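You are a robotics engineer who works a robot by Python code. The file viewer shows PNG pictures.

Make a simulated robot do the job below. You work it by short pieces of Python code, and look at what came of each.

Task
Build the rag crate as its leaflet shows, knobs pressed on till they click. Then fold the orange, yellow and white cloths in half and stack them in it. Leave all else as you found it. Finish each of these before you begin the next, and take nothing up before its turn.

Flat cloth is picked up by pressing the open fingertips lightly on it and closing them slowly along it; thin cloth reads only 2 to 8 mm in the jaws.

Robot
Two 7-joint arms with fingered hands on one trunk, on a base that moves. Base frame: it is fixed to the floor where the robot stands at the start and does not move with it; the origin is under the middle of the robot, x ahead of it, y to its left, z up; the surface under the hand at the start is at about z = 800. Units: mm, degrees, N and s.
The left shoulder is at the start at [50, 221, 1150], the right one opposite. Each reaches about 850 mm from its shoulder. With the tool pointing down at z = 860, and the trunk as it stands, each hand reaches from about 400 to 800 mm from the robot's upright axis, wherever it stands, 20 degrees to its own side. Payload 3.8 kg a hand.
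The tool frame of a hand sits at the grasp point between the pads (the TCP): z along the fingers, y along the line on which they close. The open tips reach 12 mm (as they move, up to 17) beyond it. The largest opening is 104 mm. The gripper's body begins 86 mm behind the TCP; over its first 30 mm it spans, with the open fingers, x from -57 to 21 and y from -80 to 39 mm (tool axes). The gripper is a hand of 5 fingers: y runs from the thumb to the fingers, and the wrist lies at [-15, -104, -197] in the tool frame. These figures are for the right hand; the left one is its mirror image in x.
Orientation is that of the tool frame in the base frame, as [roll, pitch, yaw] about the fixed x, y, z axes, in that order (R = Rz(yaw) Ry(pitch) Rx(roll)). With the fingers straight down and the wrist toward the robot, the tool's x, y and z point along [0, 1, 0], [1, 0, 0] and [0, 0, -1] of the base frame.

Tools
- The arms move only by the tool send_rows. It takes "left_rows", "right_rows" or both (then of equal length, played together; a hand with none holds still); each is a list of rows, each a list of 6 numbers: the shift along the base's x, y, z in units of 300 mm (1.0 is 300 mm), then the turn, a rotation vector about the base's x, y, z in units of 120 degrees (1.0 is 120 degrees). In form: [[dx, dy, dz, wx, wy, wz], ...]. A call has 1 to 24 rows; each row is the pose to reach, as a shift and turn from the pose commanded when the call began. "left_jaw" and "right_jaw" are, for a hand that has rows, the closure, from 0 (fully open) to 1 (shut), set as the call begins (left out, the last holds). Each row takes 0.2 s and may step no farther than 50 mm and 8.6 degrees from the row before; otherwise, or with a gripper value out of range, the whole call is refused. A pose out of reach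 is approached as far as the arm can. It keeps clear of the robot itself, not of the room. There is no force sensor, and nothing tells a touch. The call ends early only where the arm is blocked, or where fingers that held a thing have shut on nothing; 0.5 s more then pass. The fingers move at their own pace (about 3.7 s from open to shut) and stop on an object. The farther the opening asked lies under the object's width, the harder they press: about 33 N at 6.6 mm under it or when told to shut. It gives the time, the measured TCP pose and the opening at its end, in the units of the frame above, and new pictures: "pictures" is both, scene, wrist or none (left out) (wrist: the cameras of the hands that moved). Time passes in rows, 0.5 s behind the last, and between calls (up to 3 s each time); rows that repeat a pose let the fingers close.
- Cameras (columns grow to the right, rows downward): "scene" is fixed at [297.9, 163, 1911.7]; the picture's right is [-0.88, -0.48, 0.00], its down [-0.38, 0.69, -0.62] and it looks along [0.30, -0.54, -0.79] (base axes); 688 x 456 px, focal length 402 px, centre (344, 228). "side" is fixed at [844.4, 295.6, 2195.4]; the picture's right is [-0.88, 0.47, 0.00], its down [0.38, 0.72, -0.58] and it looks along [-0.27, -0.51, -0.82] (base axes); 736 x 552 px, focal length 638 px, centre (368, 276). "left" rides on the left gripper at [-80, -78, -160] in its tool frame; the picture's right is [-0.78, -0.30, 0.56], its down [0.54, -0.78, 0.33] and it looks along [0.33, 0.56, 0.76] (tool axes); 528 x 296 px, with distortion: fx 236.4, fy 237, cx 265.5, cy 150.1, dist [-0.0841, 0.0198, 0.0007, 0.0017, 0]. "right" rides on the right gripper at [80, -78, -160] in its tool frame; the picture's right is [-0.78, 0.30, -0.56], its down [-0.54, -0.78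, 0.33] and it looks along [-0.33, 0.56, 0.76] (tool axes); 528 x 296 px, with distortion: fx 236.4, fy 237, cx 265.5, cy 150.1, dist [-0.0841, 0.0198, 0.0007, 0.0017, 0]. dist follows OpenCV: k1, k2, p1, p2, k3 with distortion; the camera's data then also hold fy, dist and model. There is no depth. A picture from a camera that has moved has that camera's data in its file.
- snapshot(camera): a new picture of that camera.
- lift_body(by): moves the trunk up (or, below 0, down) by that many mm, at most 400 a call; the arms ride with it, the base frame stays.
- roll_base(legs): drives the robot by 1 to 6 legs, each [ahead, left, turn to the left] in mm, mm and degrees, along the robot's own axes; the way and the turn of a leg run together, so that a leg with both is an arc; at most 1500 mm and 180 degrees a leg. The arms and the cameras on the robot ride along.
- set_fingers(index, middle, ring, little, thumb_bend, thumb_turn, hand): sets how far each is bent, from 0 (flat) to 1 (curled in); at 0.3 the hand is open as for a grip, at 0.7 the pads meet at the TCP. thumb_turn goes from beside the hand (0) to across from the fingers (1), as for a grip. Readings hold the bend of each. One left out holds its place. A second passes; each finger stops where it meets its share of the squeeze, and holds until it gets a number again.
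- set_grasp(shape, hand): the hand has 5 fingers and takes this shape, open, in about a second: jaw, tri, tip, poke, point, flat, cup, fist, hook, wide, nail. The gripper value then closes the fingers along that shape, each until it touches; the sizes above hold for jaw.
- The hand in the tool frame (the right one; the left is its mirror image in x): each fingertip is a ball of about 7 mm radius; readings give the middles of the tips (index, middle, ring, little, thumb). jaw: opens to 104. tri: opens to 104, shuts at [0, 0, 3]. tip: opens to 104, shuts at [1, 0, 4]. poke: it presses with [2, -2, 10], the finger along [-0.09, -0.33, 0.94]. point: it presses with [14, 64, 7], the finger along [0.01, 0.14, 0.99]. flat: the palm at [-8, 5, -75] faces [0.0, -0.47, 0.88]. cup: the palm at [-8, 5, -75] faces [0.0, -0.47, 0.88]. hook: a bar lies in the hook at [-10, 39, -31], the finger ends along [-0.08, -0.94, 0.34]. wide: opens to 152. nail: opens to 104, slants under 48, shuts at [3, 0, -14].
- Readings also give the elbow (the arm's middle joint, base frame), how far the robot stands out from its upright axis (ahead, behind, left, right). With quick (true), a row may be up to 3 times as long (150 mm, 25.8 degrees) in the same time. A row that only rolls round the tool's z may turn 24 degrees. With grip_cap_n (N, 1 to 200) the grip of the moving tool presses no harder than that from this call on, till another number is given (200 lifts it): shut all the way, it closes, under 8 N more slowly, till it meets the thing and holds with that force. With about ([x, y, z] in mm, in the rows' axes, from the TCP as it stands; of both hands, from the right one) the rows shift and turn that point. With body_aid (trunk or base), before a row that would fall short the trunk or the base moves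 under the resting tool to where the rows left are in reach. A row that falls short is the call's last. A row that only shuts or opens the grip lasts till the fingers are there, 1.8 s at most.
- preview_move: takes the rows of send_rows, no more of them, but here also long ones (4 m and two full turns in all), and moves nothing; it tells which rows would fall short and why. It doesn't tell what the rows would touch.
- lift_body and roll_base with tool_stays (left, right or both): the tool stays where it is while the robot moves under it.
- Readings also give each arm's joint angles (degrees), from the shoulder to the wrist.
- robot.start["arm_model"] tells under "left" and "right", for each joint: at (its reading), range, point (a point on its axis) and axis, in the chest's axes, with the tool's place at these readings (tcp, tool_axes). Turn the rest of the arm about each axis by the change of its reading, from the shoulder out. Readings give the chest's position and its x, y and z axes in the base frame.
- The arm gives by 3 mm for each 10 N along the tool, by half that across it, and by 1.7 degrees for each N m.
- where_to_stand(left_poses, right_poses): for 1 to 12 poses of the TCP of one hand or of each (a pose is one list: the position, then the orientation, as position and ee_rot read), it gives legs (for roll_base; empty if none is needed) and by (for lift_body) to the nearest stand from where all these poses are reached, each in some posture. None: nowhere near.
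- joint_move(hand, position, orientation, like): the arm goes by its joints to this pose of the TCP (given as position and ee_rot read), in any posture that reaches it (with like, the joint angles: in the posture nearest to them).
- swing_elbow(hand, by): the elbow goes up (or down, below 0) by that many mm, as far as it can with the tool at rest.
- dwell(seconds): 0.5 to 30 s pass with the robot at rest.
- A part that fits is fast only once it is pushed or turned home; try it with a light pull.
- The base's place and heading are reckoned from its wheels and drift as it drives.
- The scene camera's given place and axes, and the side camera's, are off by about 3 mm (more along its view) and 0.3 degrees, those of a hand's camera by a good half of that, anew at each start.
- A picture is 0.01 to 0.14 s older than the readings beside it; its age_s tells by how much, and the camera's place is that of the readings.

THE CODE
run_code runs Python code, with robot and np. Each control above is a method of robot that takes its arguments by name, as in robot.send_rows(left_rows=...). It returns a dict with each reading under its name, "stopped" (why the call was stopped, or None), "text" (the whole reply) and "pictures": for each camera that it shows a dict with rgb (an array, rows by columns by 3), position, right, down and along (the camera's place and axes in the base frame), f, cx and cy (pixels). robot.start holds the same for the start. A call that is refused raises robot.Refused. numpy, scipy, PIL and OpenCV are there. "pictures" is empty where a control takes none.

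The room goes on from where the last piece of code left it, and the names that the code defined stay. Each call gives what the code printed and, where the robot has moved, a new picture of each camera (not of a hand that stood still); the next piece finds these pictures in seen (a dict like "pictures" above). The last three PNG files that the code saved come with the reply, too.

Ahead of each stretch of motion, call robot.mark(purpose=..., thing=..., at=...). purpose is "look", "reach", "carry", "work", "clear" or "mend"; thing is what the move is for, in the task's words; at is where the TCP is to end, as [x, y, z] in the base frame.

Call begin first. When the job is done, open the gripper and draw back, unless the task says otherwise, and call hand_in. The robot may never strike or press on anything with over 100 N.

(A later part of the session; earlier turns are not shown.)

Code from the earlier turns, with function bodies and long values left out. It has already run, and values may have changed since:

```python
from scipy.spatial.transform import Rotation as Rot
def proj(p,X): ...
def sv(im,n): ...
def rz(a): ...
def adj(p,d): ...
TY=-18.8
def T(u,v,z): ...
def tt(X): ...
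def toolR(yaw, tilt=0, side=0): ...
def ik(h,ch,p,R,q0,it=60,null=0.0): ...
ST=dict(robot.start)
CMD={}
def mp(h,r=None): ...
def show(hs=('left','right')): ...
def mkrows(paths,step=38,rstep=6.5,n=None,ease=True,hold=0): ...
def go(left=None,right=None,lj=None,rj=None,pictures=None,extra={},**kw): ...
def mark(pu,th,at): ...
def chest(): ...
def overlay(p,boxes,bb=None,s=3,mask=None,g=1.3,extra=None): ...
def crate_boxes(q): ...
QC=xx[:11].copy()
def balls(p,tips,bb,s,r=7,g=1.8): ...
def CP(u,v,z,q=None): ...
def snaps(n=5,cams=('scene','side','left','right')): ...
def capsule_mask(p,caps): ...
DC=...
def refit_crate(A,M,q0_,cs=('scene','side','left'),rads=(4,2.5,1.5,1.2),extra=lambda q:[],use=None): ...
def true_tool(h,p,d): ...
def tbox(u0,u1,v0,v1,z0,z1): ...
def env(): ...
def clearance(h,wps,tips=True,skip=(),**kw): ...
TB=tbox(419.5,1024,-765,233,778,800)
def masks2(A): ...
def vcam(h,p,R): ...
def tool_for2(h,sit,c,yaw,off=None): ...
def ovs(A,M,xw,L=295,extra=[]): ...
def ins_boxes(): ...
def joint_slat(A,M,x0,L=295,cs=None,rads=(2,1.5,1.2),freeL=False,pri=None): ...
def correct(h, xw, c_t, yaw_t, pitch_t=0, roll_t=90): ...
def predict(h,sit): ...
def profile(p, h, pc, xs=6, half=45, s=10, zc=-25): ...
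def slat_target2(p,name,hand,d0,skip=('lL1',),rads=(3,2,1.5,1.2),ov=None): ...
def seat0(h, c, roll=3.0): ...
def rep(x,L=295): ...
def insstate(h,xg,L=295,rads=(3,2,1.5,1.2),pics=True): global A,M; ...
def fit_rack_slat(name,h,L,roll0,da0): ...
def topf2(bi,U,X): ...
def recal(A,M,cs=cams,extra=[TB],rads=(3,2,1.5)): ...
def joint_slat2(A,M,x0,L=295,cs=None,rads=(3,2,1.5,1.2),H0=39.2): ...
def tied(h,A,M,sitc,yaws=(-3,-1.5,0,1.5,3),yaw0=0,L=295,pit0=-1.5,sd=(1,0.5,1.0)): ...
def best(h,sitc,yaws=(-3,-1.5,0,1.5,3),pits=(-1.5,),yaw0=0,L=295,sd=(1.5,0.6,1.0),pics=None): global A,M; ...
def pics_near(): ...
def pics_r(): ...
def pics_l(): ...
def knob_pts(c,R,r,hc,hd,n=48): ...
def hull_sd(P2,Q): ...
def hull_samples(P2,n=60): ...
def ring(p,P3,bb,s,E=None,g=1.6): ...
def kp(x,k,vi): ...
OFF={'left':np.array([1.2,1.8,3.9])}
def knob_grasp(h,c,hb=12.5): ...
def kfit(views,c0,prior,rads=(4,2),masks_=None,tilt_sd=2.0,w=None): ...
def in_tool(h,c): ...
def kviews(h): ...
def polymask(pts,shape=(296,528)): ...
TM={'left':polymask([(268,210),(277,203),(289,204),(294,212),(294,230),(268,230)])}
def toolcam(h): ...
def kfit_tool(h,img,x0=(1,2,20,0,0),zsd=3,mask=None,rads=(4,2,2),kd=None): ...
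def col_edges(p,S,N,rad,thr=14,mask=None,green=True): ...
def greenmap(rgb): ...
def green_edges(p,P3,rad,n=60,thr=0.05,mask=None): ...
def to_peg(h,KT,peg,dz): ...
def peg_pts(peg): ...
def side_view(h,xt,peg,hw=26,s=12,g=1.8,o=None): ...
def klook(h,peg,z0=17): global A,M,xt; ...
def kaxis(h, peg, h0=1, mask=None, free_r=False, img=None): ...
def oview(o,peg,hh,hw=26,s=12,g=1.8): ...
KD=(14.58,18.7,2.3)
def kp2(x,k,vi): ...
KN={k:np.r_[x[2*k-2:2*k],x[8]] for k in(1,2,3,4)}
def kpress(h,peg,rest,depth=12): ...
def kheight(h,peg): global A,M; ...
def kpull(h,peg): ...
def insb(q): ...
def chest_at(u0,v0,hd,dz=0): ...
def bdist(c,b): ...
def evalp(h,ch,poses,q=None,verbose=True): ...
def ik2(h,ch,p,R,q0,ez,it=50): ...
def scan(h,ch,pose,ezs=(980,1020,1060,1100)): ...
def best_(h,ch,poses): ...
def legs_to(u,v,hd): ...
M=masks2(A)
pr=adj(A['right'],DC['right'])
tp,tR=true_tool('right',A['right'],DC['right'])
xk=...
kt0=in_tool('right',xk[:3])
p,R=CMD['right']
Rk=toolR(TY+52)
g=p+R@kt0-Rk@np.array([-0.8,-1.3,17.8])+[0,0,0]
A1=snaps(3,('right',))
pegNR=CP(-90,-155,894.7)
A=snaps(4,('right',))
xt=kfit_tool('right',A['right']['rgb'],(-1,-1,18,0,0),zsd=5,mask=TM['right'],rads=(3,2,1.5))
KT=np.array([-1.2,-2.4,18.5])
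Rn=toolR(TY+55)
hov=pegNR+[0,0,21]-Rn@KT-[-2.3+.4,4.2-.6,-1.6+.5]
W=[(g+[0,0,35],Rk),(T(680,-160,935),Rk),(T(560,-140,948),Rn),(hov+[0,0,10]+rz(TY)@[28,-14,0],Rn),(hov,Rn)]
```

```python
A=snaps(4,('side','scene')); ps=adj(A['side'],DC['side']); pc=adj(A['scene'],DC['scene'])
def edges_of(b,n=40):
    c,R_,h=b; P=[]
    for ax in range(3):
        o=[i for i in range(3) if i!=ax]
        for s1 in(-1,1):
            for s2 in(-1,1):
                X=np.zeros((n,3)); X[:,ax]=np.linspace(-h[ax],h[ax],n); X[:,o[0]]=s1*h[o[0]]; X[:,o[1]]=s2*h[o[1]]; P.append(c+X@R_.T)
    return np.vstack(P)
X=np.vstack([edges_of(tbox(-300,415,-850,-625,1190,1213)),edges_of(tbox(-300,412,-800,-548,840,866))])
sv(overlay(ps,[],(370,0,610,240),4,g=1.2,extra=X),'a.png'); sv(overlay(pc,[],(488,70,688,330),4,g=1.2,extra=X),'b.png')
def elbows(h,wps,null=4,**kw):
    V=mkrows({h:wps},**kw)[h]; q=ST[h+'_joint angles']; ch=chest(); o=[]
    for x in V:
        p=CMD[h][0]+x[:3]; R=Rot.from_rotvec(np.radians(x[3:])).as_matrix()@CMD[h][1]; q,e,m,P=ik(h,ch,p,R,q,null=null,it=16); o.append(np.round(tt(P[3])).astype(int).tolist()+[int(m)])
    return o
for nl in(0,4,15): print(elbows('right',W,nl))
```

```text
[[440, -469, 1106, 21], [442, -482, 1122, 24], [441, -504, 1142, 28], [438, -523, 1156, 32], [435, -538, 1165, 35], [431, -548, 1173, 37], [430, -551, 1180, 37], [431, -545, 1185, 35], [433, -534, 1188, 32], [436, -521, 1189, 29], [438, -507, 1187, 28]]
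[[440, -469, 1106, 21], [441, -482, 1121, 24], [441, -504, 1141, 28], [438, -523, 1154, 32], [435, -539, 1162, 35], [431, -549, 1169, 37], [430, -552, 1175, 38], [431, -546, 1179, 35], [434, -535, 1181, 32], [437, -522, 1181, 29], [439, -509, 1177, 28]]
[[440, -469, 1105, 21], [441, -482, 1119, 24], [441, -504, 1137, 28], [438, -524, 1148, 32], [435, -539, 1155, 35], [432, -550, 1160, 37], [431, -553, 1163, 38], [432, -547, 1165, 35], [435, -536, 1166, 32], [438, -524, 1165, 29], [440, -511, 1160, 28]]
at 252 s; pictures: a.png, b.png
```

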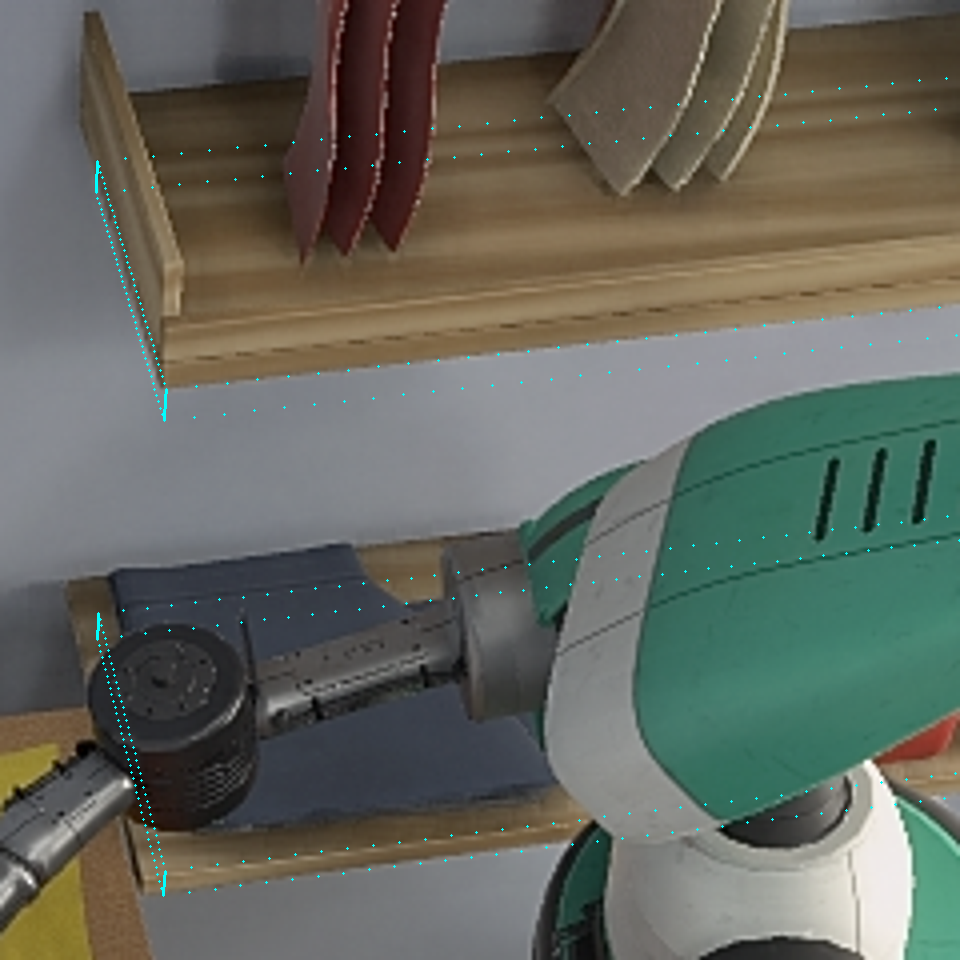

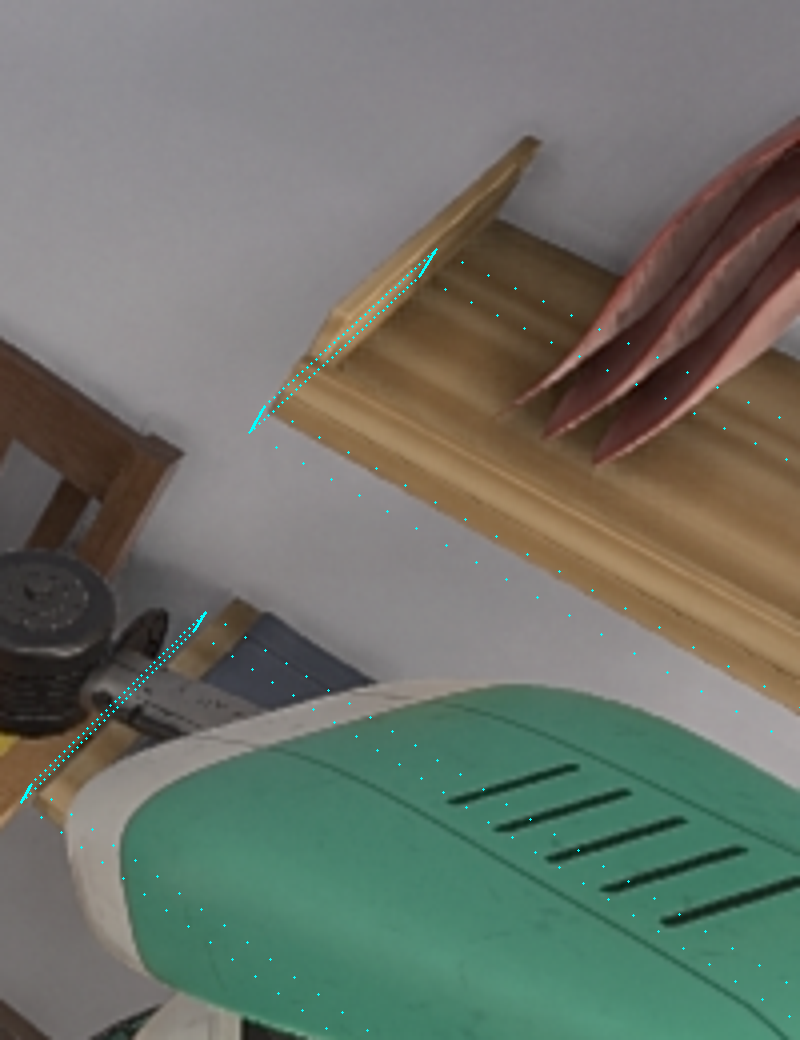

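```python
_env=env
def env():
    E=_env(); E['upshelf']=tbox(-400,412,-950,-628,1211,1500); E['sideshelf']=tbox(-300,412,-900,-548,840,895); return E
Rn=toolR(TY+52)
hov=pegNR+[0,0,21]-Rn@KT-[-2.3+.4,4.2-.6,-1.6+.5]
W=[(g+[0,0,40],Rk),(T(685,-130,938),Rk),(T(570,-100,950),Rn),(hov+[0,0,11]+rz(TY)@[32,-2,0],Rn),(hov,Rn)]
clearance('right',W); print(elbows('right',W,4))
mark('carry','green knob',hov)
go(right=W); show(['right']); print(ST['right_fingertips'])
klook('right',pegNR,19)
sv(overlay(adj(A['right'],DC['right']),crate_boxes(QC)+ins_boxes(),(100,60,340,296),4,mask=M['right'],g=1.3,extra=peg_pts(pegNR)),'c.png')
```

```text
right 11 rows; joint margin 22; near: {('tip', 'rack'): (13, 0), ('tip', 'post-1-1'): (14, 10)}
[[440, -469, 1106, 21], [442, -475, 1121, 23], [443, -484, 1139, 24], [442, -490, 1153, 25], [441, -498, 1162, 27], [440, -505, 1172, 28], [439, -509, 1179, 29], [438, -512, 1184, 30], [438, -512, 1187, 30], [438, -509, 1188, 29], [439, -504, 1185, 28]]
right pos [ 396.4 -230.7  935.6] tab [449.6 -90.6 935.6] rot [179.9, -0.1, 123.2] w 20.4 q [106.7, 5.7, -98.2, 116.3, 61.6, -58.6, 62.9] elb [ 438.  -504.8 1190. ] cmd-meas [ 0.6 -0.  -0.3]
t 255.2 base [43.1, -273.4, -25.8] chest [50.9, -276.4, 1154.5] [0.8921, -0.43, -0.1385] [-227.0, 229.0]
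[[8.7, 16.0, 3.6], [-8.0, 17.8, 2.2], [-24.6, -5.0, -65.3], [-37.3, -6.2, -71.1], [0.0, -19.6, 2.8]]
 v0 n449/493 e0.24
   left [-1.7 -2.   3.1 -0.4 -0.5 -0.1]
 v0 n373/422 e0.14
   right [-3.5  2.9 -3.3 -0.5 -0.2  0.2]
in tool [-1.1 -2.6 17.9 -7.3 -6.5] sd [0.3 0.4 1.2 1.7 1.6] err 0.23 90
mouth-peg base [-1.7 -1.8 20.2]
at 255 s; pictures: scene, right, side, a.png, b.png, c.png
```

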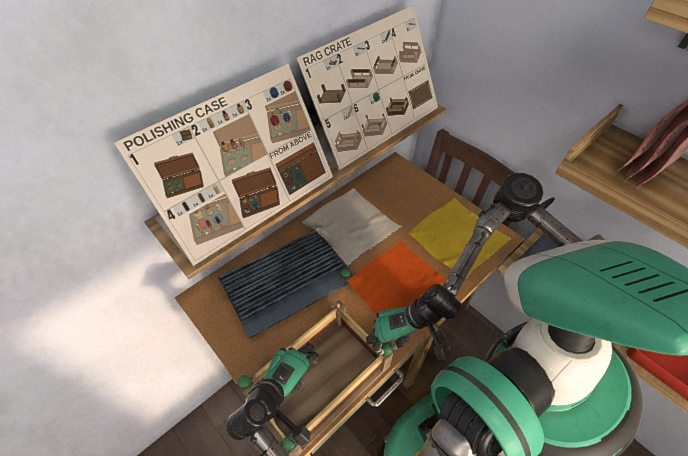

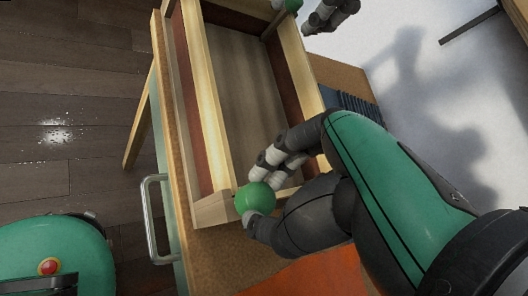

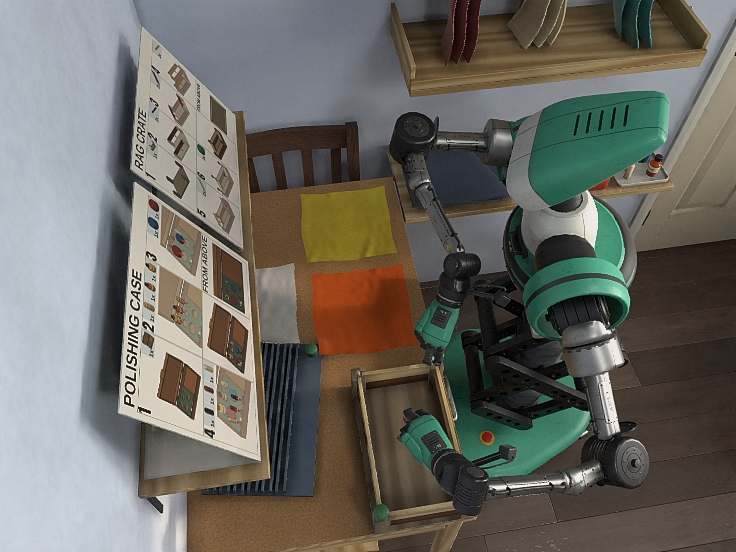

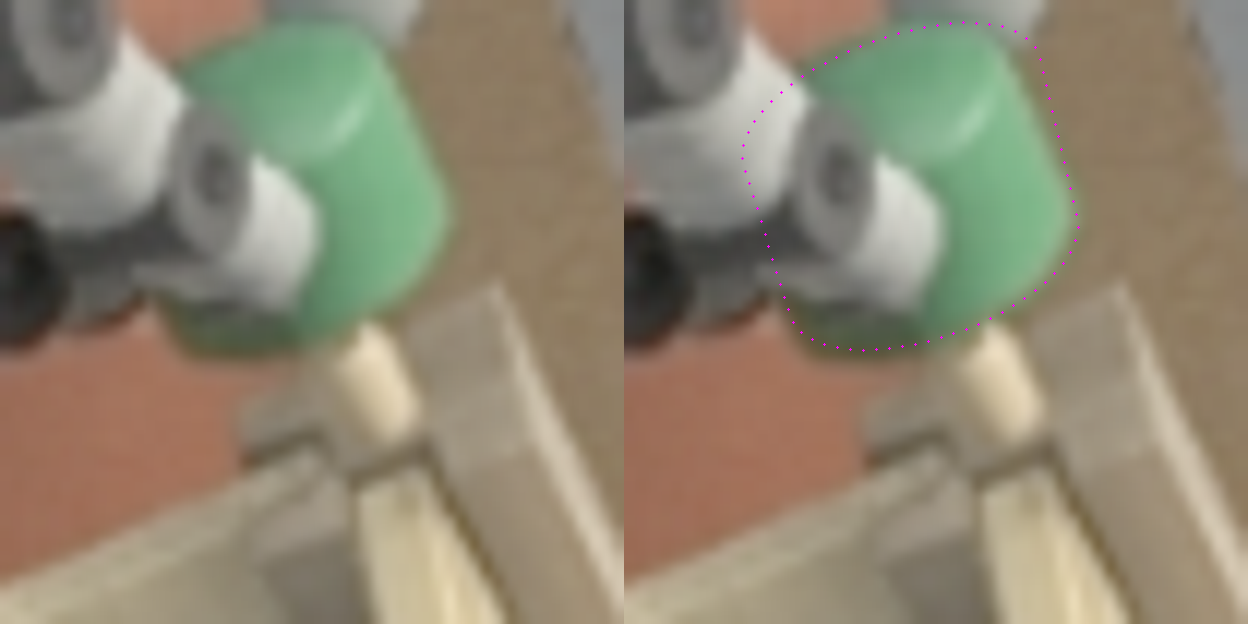

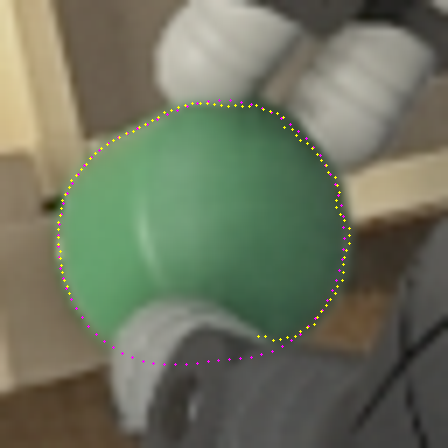

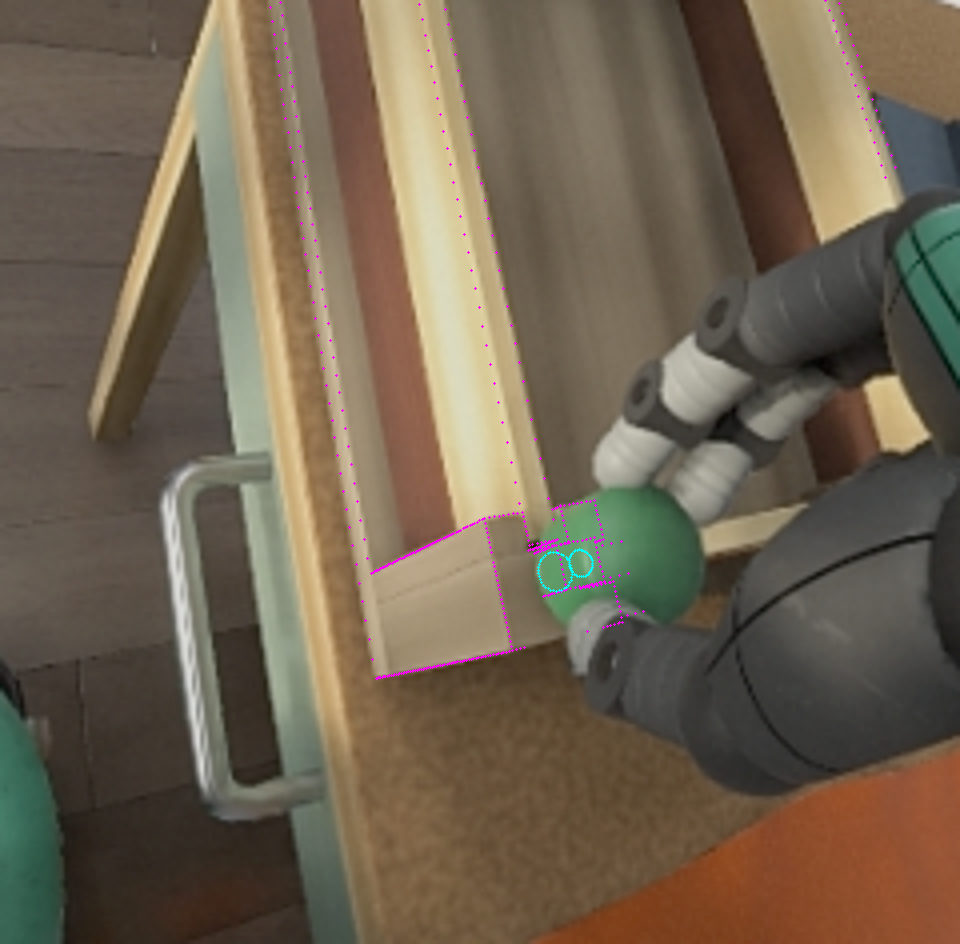

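```python
def tipmask(p,h,r=9):
    tp,tR=true_tool(h,A[h],DC[h]); ft=np.array(ST[h+'_fingertips']); caps=[]
    for k in(0,1): caps.append((tp+tR@ft[k],tp+tR@(ft[k]+[0,16,-22]),r))
    return capsule_mask(p,caps)
def kjoint(h,peg,c0):
    o='left' if h=='right' else 'right'; V_=kviews(h)
    xk=kfit(V_,c0,lambda x:(x[2]-c0[2])/10,masks_=[TM[h],tipmask(V_[1],h,7.5)],tilt_sd=10,rads=(3,2,1.5)); sv(kfit.im,'a.png')
    print('mouth-peg',np.round(xk[:3]-peg,1),'in tool',np.round(in_tool(h,xk[:3]),1)); return xk
tp,tR=true_tool('right',A['right'],DC['right']); xk=kjoint('right',pegNR,tp+tR@xt[:3])
pl_=adj(A['left'],DC['left']); c=proj(pl_,(pegNR+[0,0,8])[None])[0]//1
sv(overlay(pl_,crate_boxes(QC),(c[0]-26,c[1]-26,c[0]+26,c[1]+26),14,g=1.6,extra=peg_pts(pegNR)),'b.png')
```

```text
knob [ 391.9 -231.9  914.8   -2.8   -1.4] err 0.26 [45, 38]
mouth-peg [-1.9 -2.4 20.1] in tool [-1.6 -3.1 18.1]
at 255 s; pictures: a.png, b.png
```

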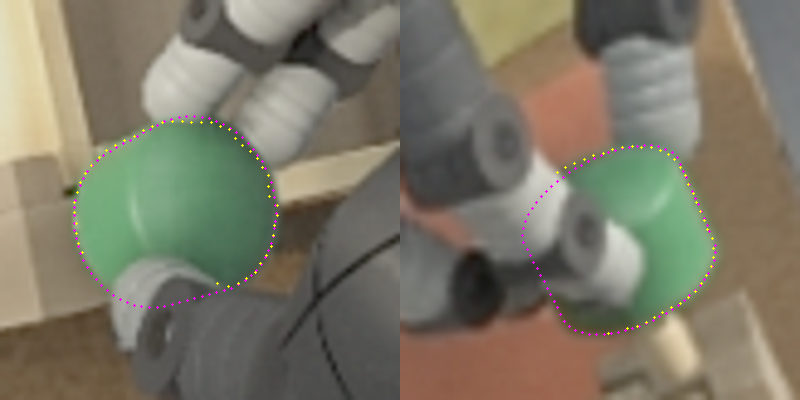

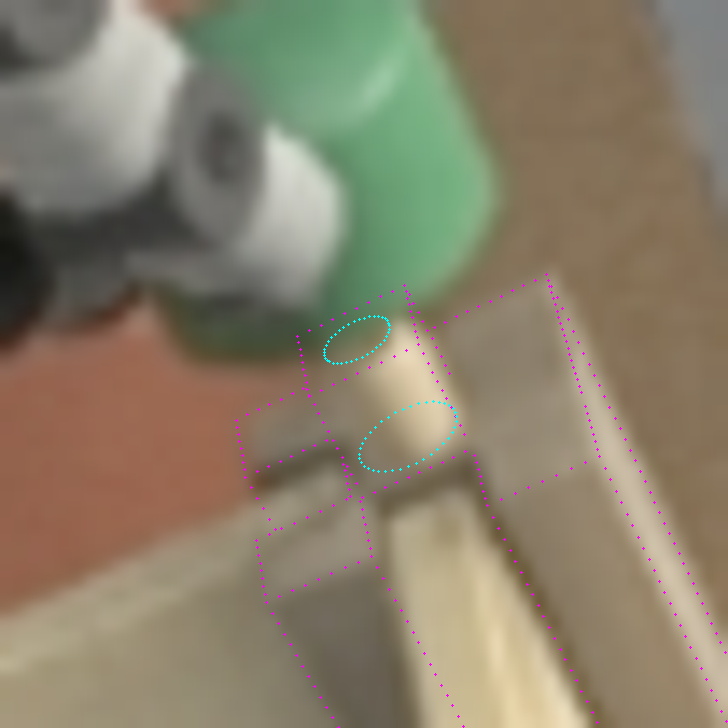

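```python
KT=np.array([-1.5,-2.9,18.1]); g=to_peg('right',KT,pegNR,3.5); R=CMD['right'][1]
mark('work','green knob',g+[0,0,-4])
go(right=[(g+[0,0,11.5],R),(g,R)],n=4,ease=False); show(['right']); print(ST['right_fingertips'])
A=snaps(5); M=masks2(A); recal(A,M,['left','right'],extra=[TB]+ins_boxes())
tp,tR=true_tool('right',A['right'],DC['right']); xk=kjoint('right',pegNR,tp+tR@KT)
```

```text
shift [  1.8   2.3 -16.6]
right pos [ 398.6 -228.6  918.9] tab [451.  -87.9 918.9] rot [-179.9, -0.1, 123.2] w 20.6 q [104.9, 4.8, -99.9, 115.1, 59.2, -57.8, 63.4] elb [ 439.4 -499.9 1180. ] cmd-meas [ 0.2  0.2 -0.2]
t 256.2 base [43.1, -273.4, -25.8] chest [50.9, -276.5, 1154.5] [0.8921, -0.43, -0.1385] [-227.0, 229.0]
[[8.7, 16.0, 3.6], [-8.0, 17.8, 2.2], [-24.6, -5.0, -65.3], [-37.3, -6.2, -71.1], [0.0, -19.6, 2.8]]
 v0 n433/474 e0.23
   left [-2.2 -1.9  2.3 -0.4 -0.6 -0.1]
 v0 n317/352 e0.13
   right [-3.5  3.1 -3.2 -0.6 -0.2  0.3]
knob [ 393.5 -229.6  897.2   -2.9   -0.2] err 0.20 [44, 38]
mouth-peg [-0.3 -0.1  2.5] in tool [-1.1 -3.4 19.1]
at 256 s; pictures: scene, right, side, a.png
```

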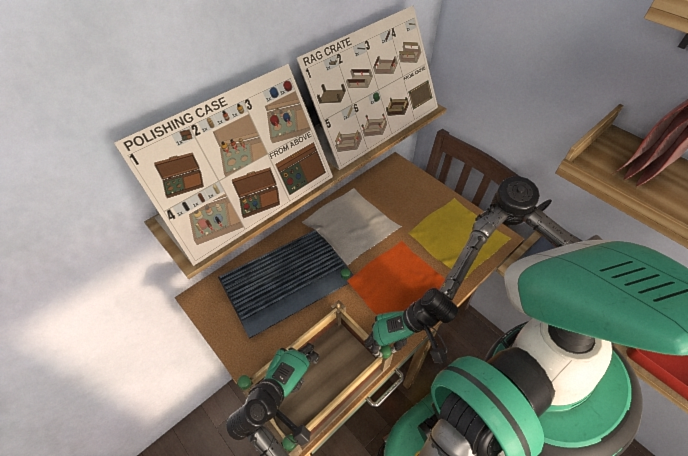

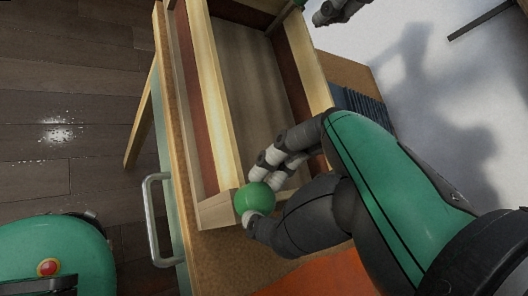

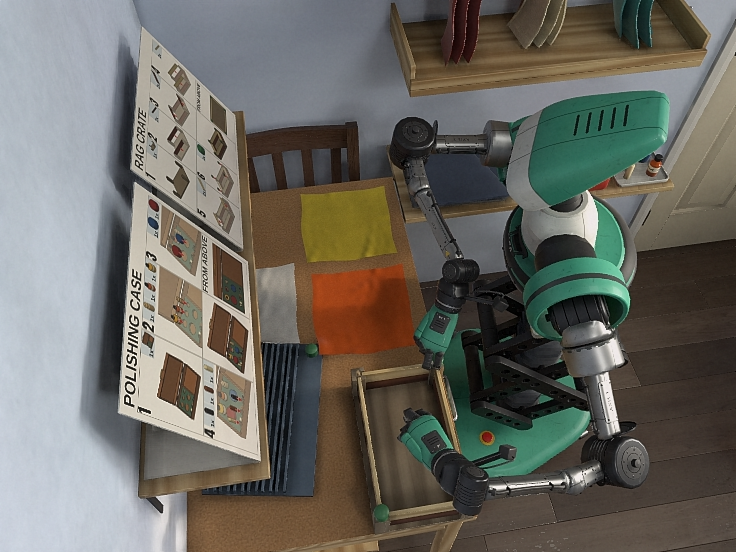

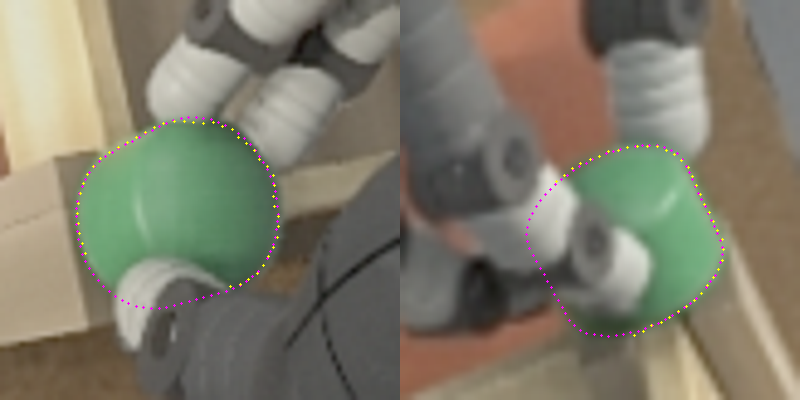

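```python
def kpress(h,peg,rest,depth=12,cap=23):
    p,R=CMD[h]; j={'lj' if h=='left' else 'rj':1}
    go(**{h:[(p+[0,0,-rest],R)]},n=2,ease=False,extra=dict(grip_cap_n=cap),**j)
    go(**{h:[(p+[0,0,-rest-depth],R)]},n=4,ease=False); show([h]); print(ST[h+'_fingertips'])
    kheight(h,peg); tp,tR=true_tool(h,A[h],DC[h]); print('ball bottoms over post',np.round([(tp+tR@(np.array(f_)+OFF[h]))[2]-7-894.7 for f_ in np.array(ST[h+'_fingertips'])[[0,1,4]]],1))
kpress('right',pegNR,4,12)
```

```text
right pos [ 398.  -227.8  913.8] tab [450.2 -87.4 913.8] rot [179.5, -0.1, 123.3] w 18.2 q [104.0, 4.7, -100.5, 115.0, 57.5, -57.3, 63.9] elb [ 440.4 -499.6 1175. ] cmd-meas [  0.8  -0.6 -11.1]
t 258.2 base [43.0, -273.4, -25.8] chest [48.6, -276.9, 1154.6] [0.8924, -0.43, -0.1365] [-227.0, 229.0]
[[10.2, 13.9, 3.9], [-10.1, 15.9, 1.8], [-24.9, -3.9, -65.0], [-37.1, -5.0, -71.4], [-0.2, -18.4, 2.6]]
 v0 n417/449 e0.23
   left [-2.2 -2.   2.4 -0.4 -0.6 -0.1]
 v0 n310/345 e0.15
   right [-3.5  3.  -3.1 -0.5 -0.2  0.2]
height over post -1.5 [ 0.   0.1 14.3] err 0.29
ball bottoms over post [6.2 8.4 7.4]
at 258 s; pictures: scene, right, side, a.png, b.png
```

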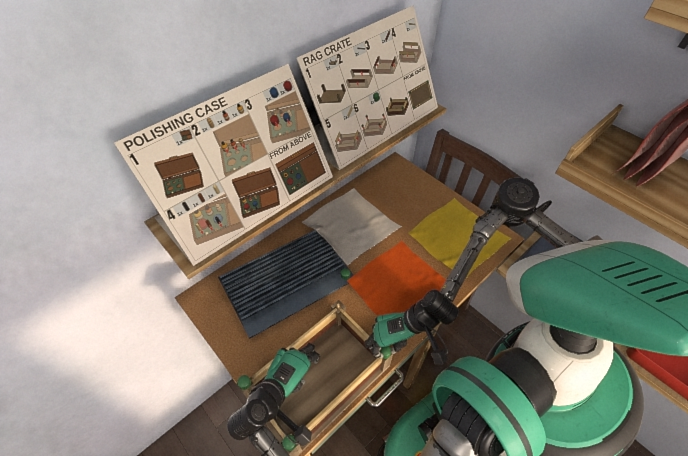

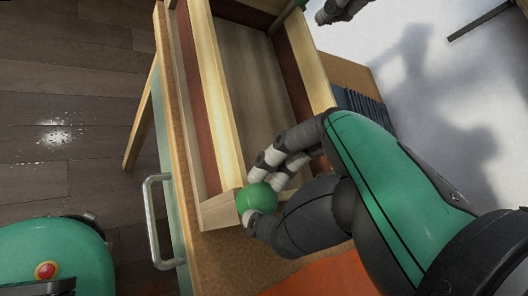

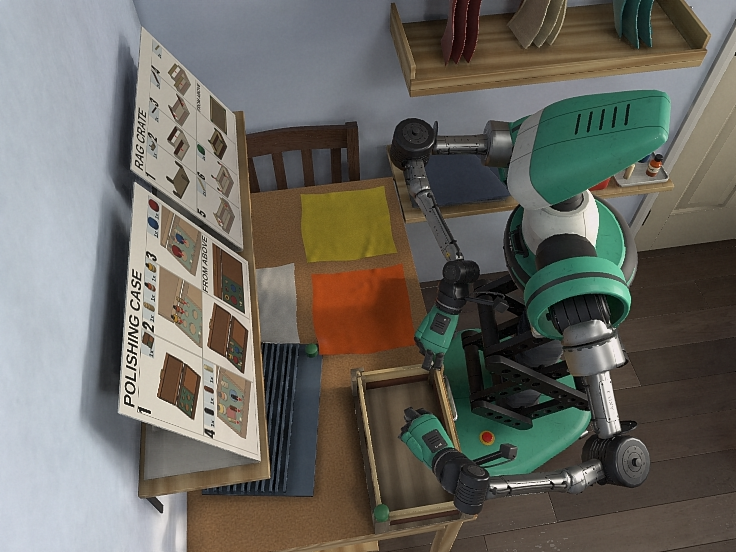

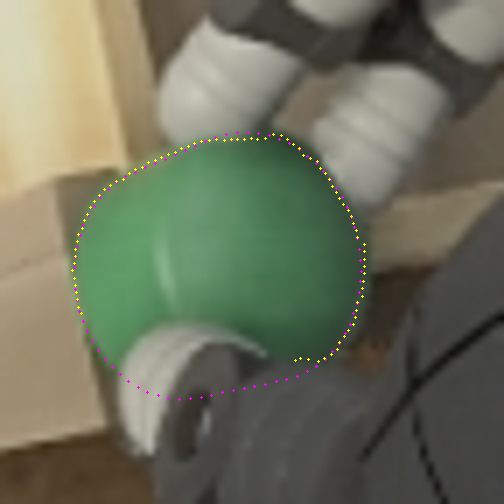

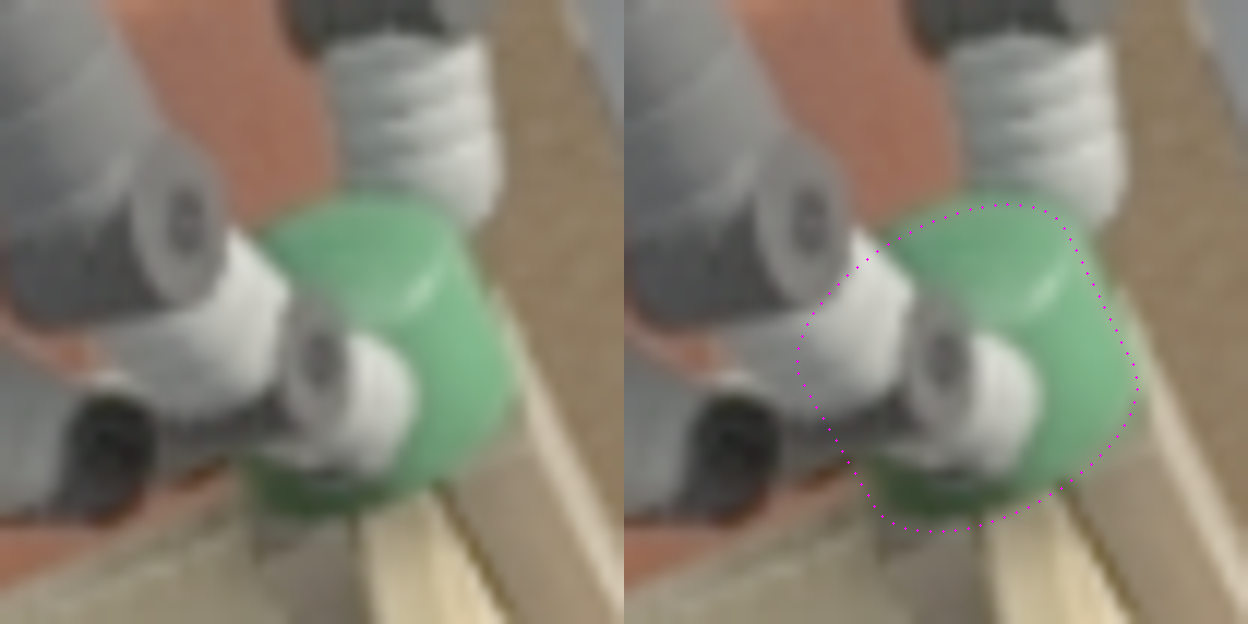

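```python
def kpull(h,peg,by=5):
    p2,R=CMD[h]; z0=mp(h)[0][2]; j={'lj' if h=='left' else 'rj':1}
    go(**{h:[(np.r_[p2[:2],z0-2],R)]},n=2,ease=False,extra=dict(grip_cap_n=3),**j)
    go(**{h:[(np.r_[p2[:2],z0+by],R)]},n=3,ease=False); show([h]); print(ST[h+'_fingertips']); kheight(h,peg)
kpull('right',pegNR)
```

```text
right pos [ 398.5 -228.5  918.1] tab [450.9 -87.9 918.1] rot [-180.0, -0.1, 123.2] w 17.8 q [105.5, 4.7, -100.2, 115.3, 59.3, -57.4, 63.8] elb [ 440.5 -499.6 1181. ] cmd-meas [0.3 0.1 0.7]
t 260.1 base [43.1, -273.4, -25.8] chest [51.4, -276.5, 1153.4] [0.892, -0.4299, -0.1395] [-227.0, 229.0]
[[9.0, 15.1, 4.9], [-9.2, 18.7, 4.3], [-25.5, -6.1, -60.7], [-37.4, -7.0, -67.2], [0.3, -20.2, 4.2]]
 v0 n415/465 e0.24
   left [-2.4 -1.2  2.1 -0.4 -0.6 -0.3]
 v0 n312/347 e0.13
   right [-4.1  4.  -3.2 -0.6 -0.1  0.1]
height over post -1.9 [ 0.   0.  14.2] err 0.46
at 260 s; pictures: scene, right, side, a.png, b.png
```

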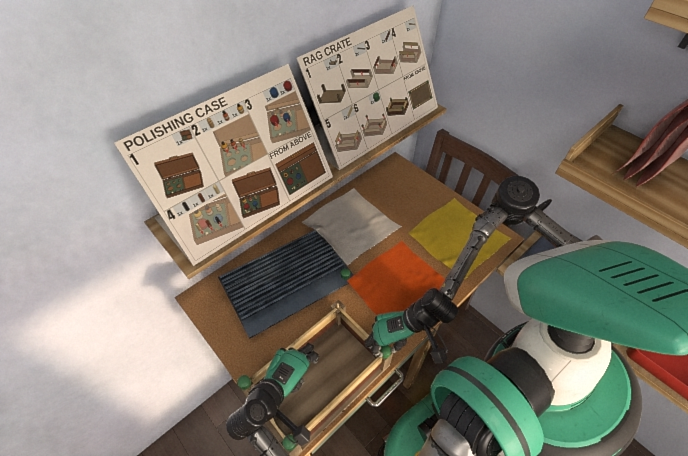

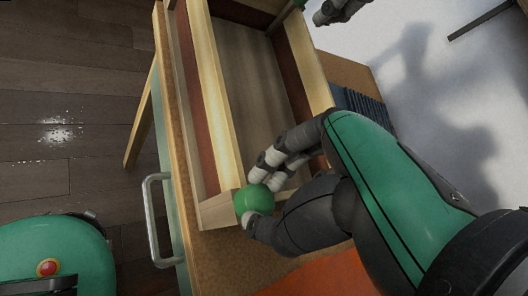

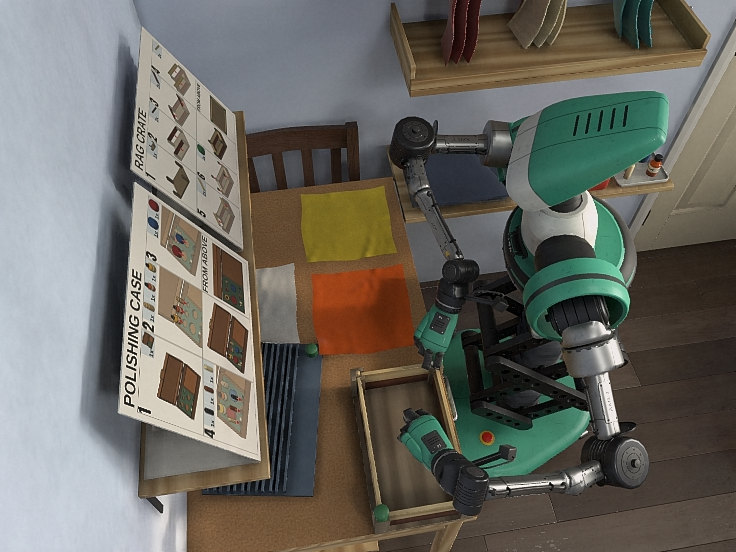

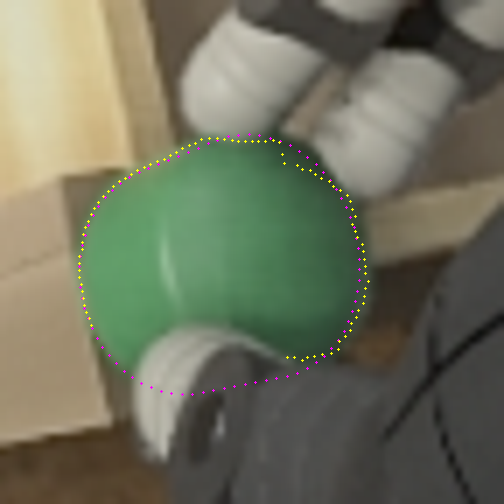

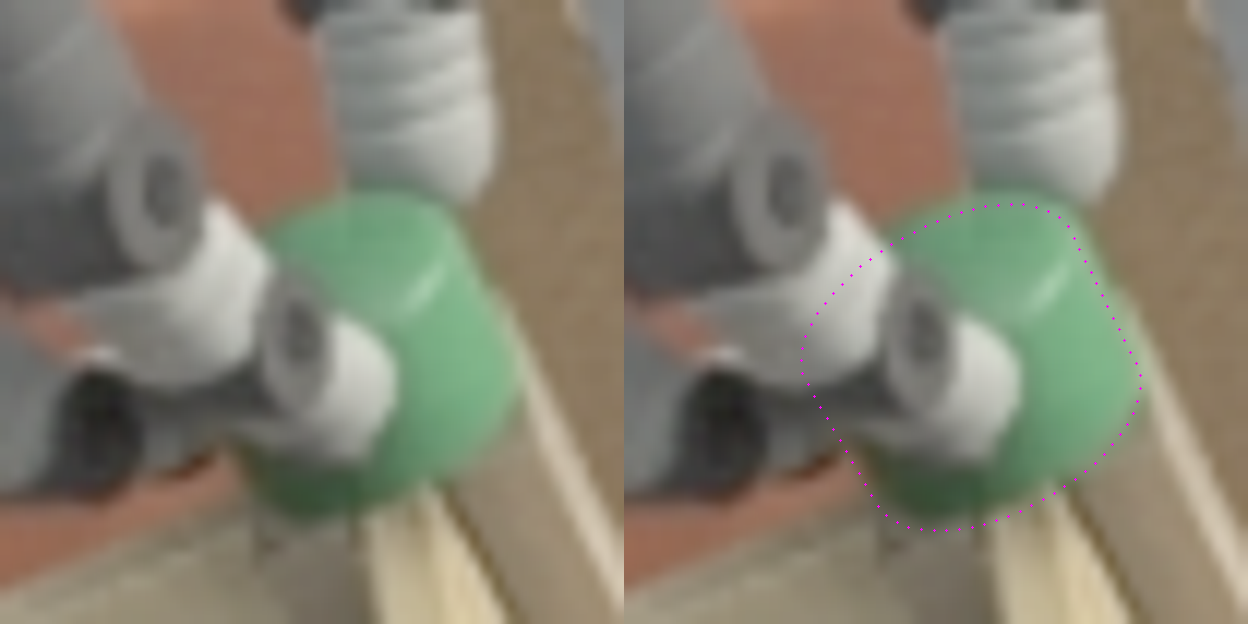

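```python
p,R=CMD['right']
mark('clear','green knob',p+[0,0,22])
go(right=[(p,R)],n=1,ease=False,rj=1-40/104,extra=dict(grip_cap_n=7))
hov=np.r_[KN[4][:2],0]+[2.7,-3,862]
W=[(p+[0,0,20],R),(T(540,-112,945),R),(T(660,-175,920),Rk),(hov+[0,0,20],Rk),(hov,Rk)]
clearance('right',W); print(elbows('right',W,0))
mark('reach','green knob',hov)
go(right=W); show(['right'])
A=snaps(5); M=masks2(A)
DC['left']=np.array([-1.7,-2,3,-.35,-.5,-.1]); DC['right']=np.array([-2.2,3.9,-1.5,-.3,.1,.6])
qn=refit_crate(A,M,QC[:3],cs=('scene','side','left'),extra=insb); print(qn,QC[:3])
QC[:3]=qn; recal(A,M,['left','right'],extra=[TB]+ins_boxes())
xk=kfit([adj(A['right'],DC['right'])],KN[4],lambda x:(x[2]-808.6)/.3,tilt_sd=.1,rads=(4,2,1.5),masks_=[polymask([(236,222),(244,216),(256,216),(262,226),(236,240)])]); sv(kfit.im,'a.png')
kt0=in_tool('right',xk[:3]); print(kt0,KN[4])
```

```text
right 11 rows; joint margin 28; near: {('tip', 'post-1-1'): (19, 0), ('tip', 'post1-1'): (18, 5), ('tip', 'rack'): (6, 10)}
[[438, -501, 1192, 28], [438, -508, 1193, 29], [436, -519, 1190, 31], [435, -527, 1187, 33], [434, -535, 1181, 34], [434, -541, 1172, 36], [434, -544, 1162, 36], [435, -541, 1151, 35], [436, -533, 1138, 34], [437, -525, 1126, 32], [437, -522, 1115, 32]]
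right pos [ 621.9 -434.6  861.3] tab [ 728.8 -211.   861.3] rot [-180.0, 0.0, 123.2] w 41.4 q [91.3, 9.2, -95.8, 63.3, 90.8, -44.0, -6.0] elb [ 436.7 -522.1 1112. ] cmd-meas [-0.3  0.4  0.7]
t 264.5 base [43.1, -273.4, -25.8] chest [51.3, -276.3, 1154.4] [0.8921, -0.43, -0.1387] [-227.0, 229.0]
 v0 n500/571 e0.21 v1 n793/896 e0.30 v2 n425/491 e0.20
[ 529.5 -112.3  -18.6] [ 529.  -111.9  -18.9]
 v0 n439/491 e0.25
   left [-1.8 -1.7  2.2 -0.4 -0.6 -0.1]
 v0 n130/173 e0.13
   right [-1.6  3.6 -1.1 -0.3  0.   0.6]
knob [ 619.4 -431.3  808.6    0.     0. ] err 0.15 [54]
[ 0.2 -1.1 51.6] [ 618.9 -431.2  808.8]
at 264 s; pictures: scene, right, side, a.png
```

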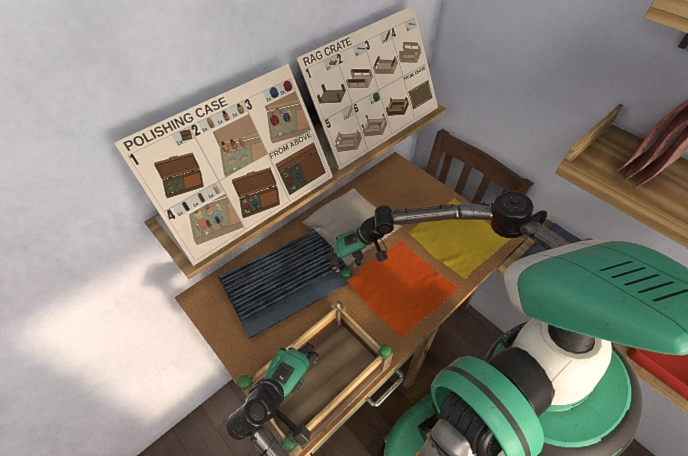

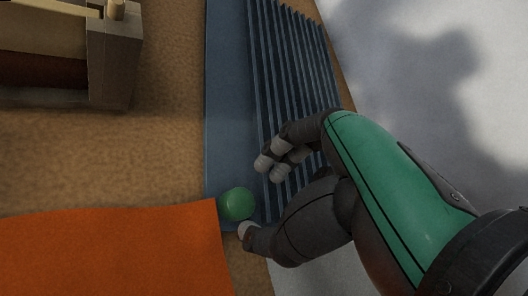

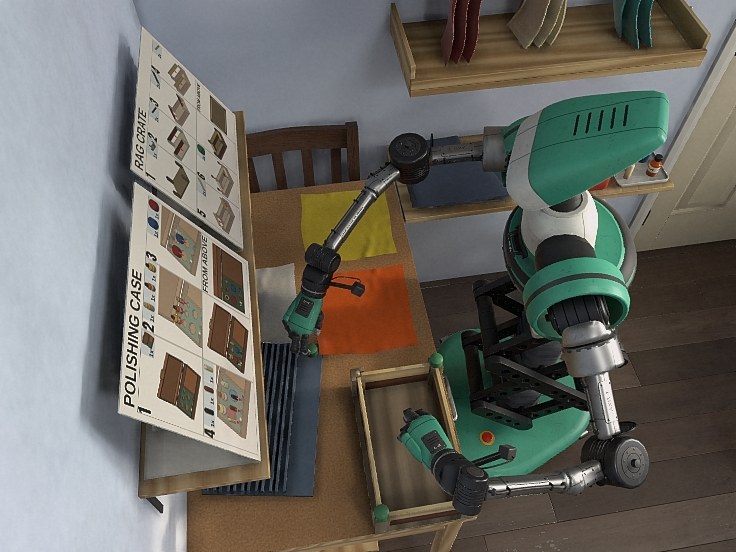

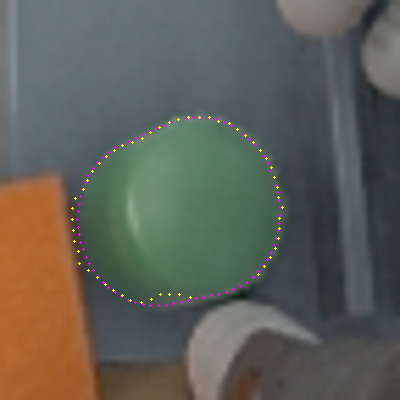

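```python
p,R=CMD['right']; g=p+R@(kt0-np.array([-0.8,-1.8,17.4]))-[0,0,0.7]; print(g)
mark('reach','green knob',g)
go(right=[(g+[0,0,16],R),(g,R)],n=3,ease=False,rj=1-37/104)
go(right=[(g,R)],n=1,ease=False,rj=1,extra=dict(grip_cap_n=7))
show(['right']); print(ST['right_fingertips'])
A=snaps(4,('right',)); xt=kfit_tool('right',A['right']['rgb'],(-1,-2,18,0,0),zsd=5,mask=TM['right'],rads=(3,2,1.5)); sv(kfit_tool.im,'a.png')
pegFR=CP(90,-155,894.7); KT=np.array([-1.2,-2.8,17.5])
hov=pegFR+[0,0,21]-R@KT-[-2.7+.1,3.6-.3,-2.2+.3]
W=[(g+[0,0,35],R),(T(700,-180,915),R),(hov+[0,0,10]+rz(TY)@[22,-26,0],R),(hov,R)]
clearance('right',W)
```

```text
[ 621.6 -432.9  827.1]
right pos [ 621.5 -433.6  827.1] tab [ 728.1 -210.2  827.1] rot [-180.0, 0.1, 123.1] w 22.6 q [87.6, 8.0, -96.3, 60.7, 89.2, -41.5, -7.4] elb [ 434.2 -515.5 1094. ] cmd-meas [ 0.1  0.7 -0. ]
t 267.2 base [43.1, -273.4, -25.8] chest [51.1, -276.2, 1154.4] [0.8921, -0.43, -0.1385] [-227.0, 229.0]
[[9.1, 16.4, 3.9], [-8.9, 18.3, 4.3], [-23.7, -7.2, -59.1], [-36.4, -7.8, -64.9], [0.2, -21.9, 3.2]]
in tool [-0.8 -5.3 17.   5.   2. ] sd [0.3 0.4 0.4 1.8 1.4] err 0.17 88
right 7 rows; joint margin 24; near: {('tip', 'rack'): (6, 0), ('tip', 'post1-1'): (14, 6)}
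at 267 s; pictures: scene, right, side, a.png
```

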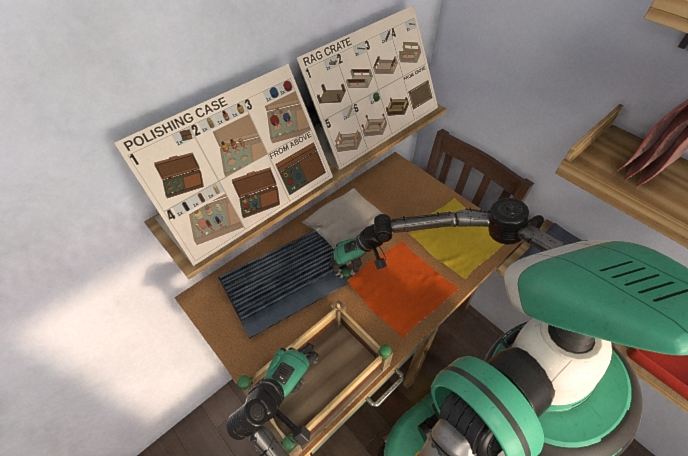

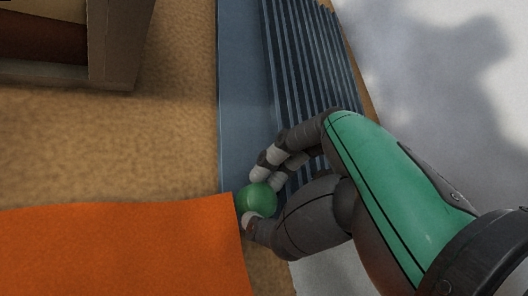

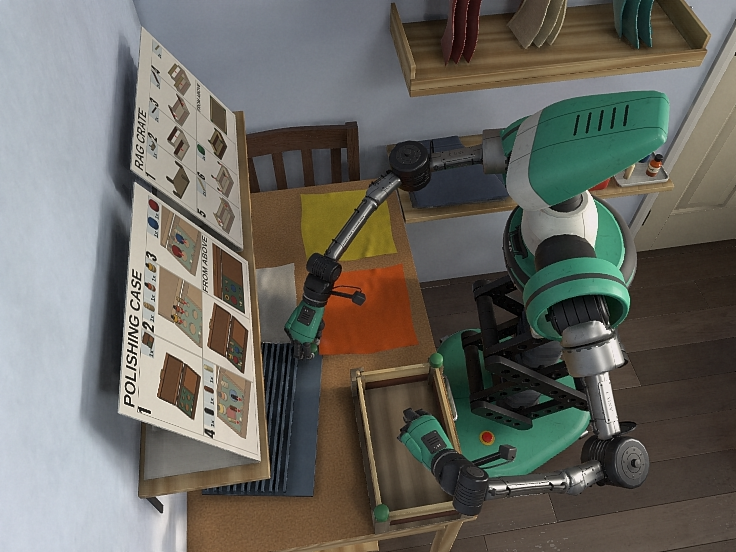

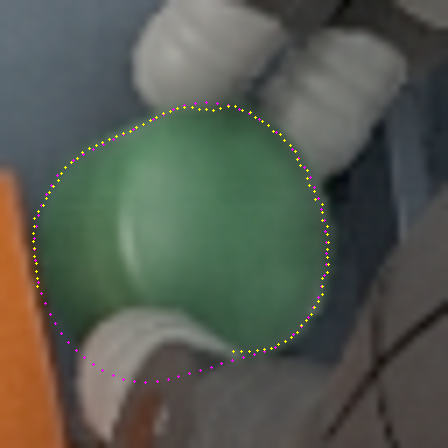

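```python
mark('carry','green knob',hov)
go(right=W,step=30); show(['right']); print(ST['right_fingertips'])
A=snaps(5); M=masks2(A); recal(A,M,['left','right'],extra=[TB]+ins_boxes())
KT=np.array([-1,-4,17.]); tp,tR=true_tool('right',A['right'],DC['right']); xk=kjoint('right',pegFR,tp+tR@KT)
xt=kfit_tool('right',A['right']['rgb'],(-1,-4,17,0,0),zsd=5,mask=TM['right'],rads=(3,2,1.5))
pl_=adj(A['left'],DC['left']); c=proj(pl_,(pegFR+[0,0,12])[None])[0]//1
sv(overlay(pl_,crate_boxes(QC),(c[0]-26,c[1]-26,c[0]+26,c[1]+26),12,g=1.6,extra=peg_pts(pegFR)),'b.png')
sv(overlay(adj(A['right'],DC['right']),crate_boxes(QC)+ins_boxes(),(100,60,340,296),3,mask=M['right'],g=1.3,extra=peg_pts(pegFR)),'c.png')
```

```text
right pos [ 569.4 -289.2  935.1] tab [632.2 -90.3 935.1] rot [180.0, -0.1, 123.2] w 21.0 q [102.9, 0.7, -98.3, 78.8, 81.8, -48.3, 24.8] elb [ 442. -479. 1170.] cmd-meas [0.2 0.6 0. ]
t 269.5 base [43.1, -273.3, -25.8] chest [51.3, -276.1, 1154.0] [0.8921, -0.43, -0.1389] [-227.0, 229.0]
[[8.8, 15.3, 3.4], [-9.3, 17.0, 4.0], [-24.2, -4.6, -64.0], [-37.1, -6.0, -69.1], [0.2, -21.9, 3.2]]
 v0 n436/490 e0.26
   left [-2.1 -1.4  1.7 -0.5 -0.6 -0.1]
 v0 n279/350 e0.24
   right [-3.1  2.1 -3.5 -0.1 -0.1  0.5]
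knob [ 564.6 -290.1  914.8    0.    -2.1] err 0.17 [44, 47]
mouth-peg [-0.8 -2.2 20.1] in tool [-1.8 -3.7 16.9]
in tool [-1.6 -3.8 17.9 -2.5 -1.2] sd [0.2 0.3 0.8 2.3 2.1] err 0.18 89
at 269 s; pictures: scene, right, side, a.png, b.png, c.png
```

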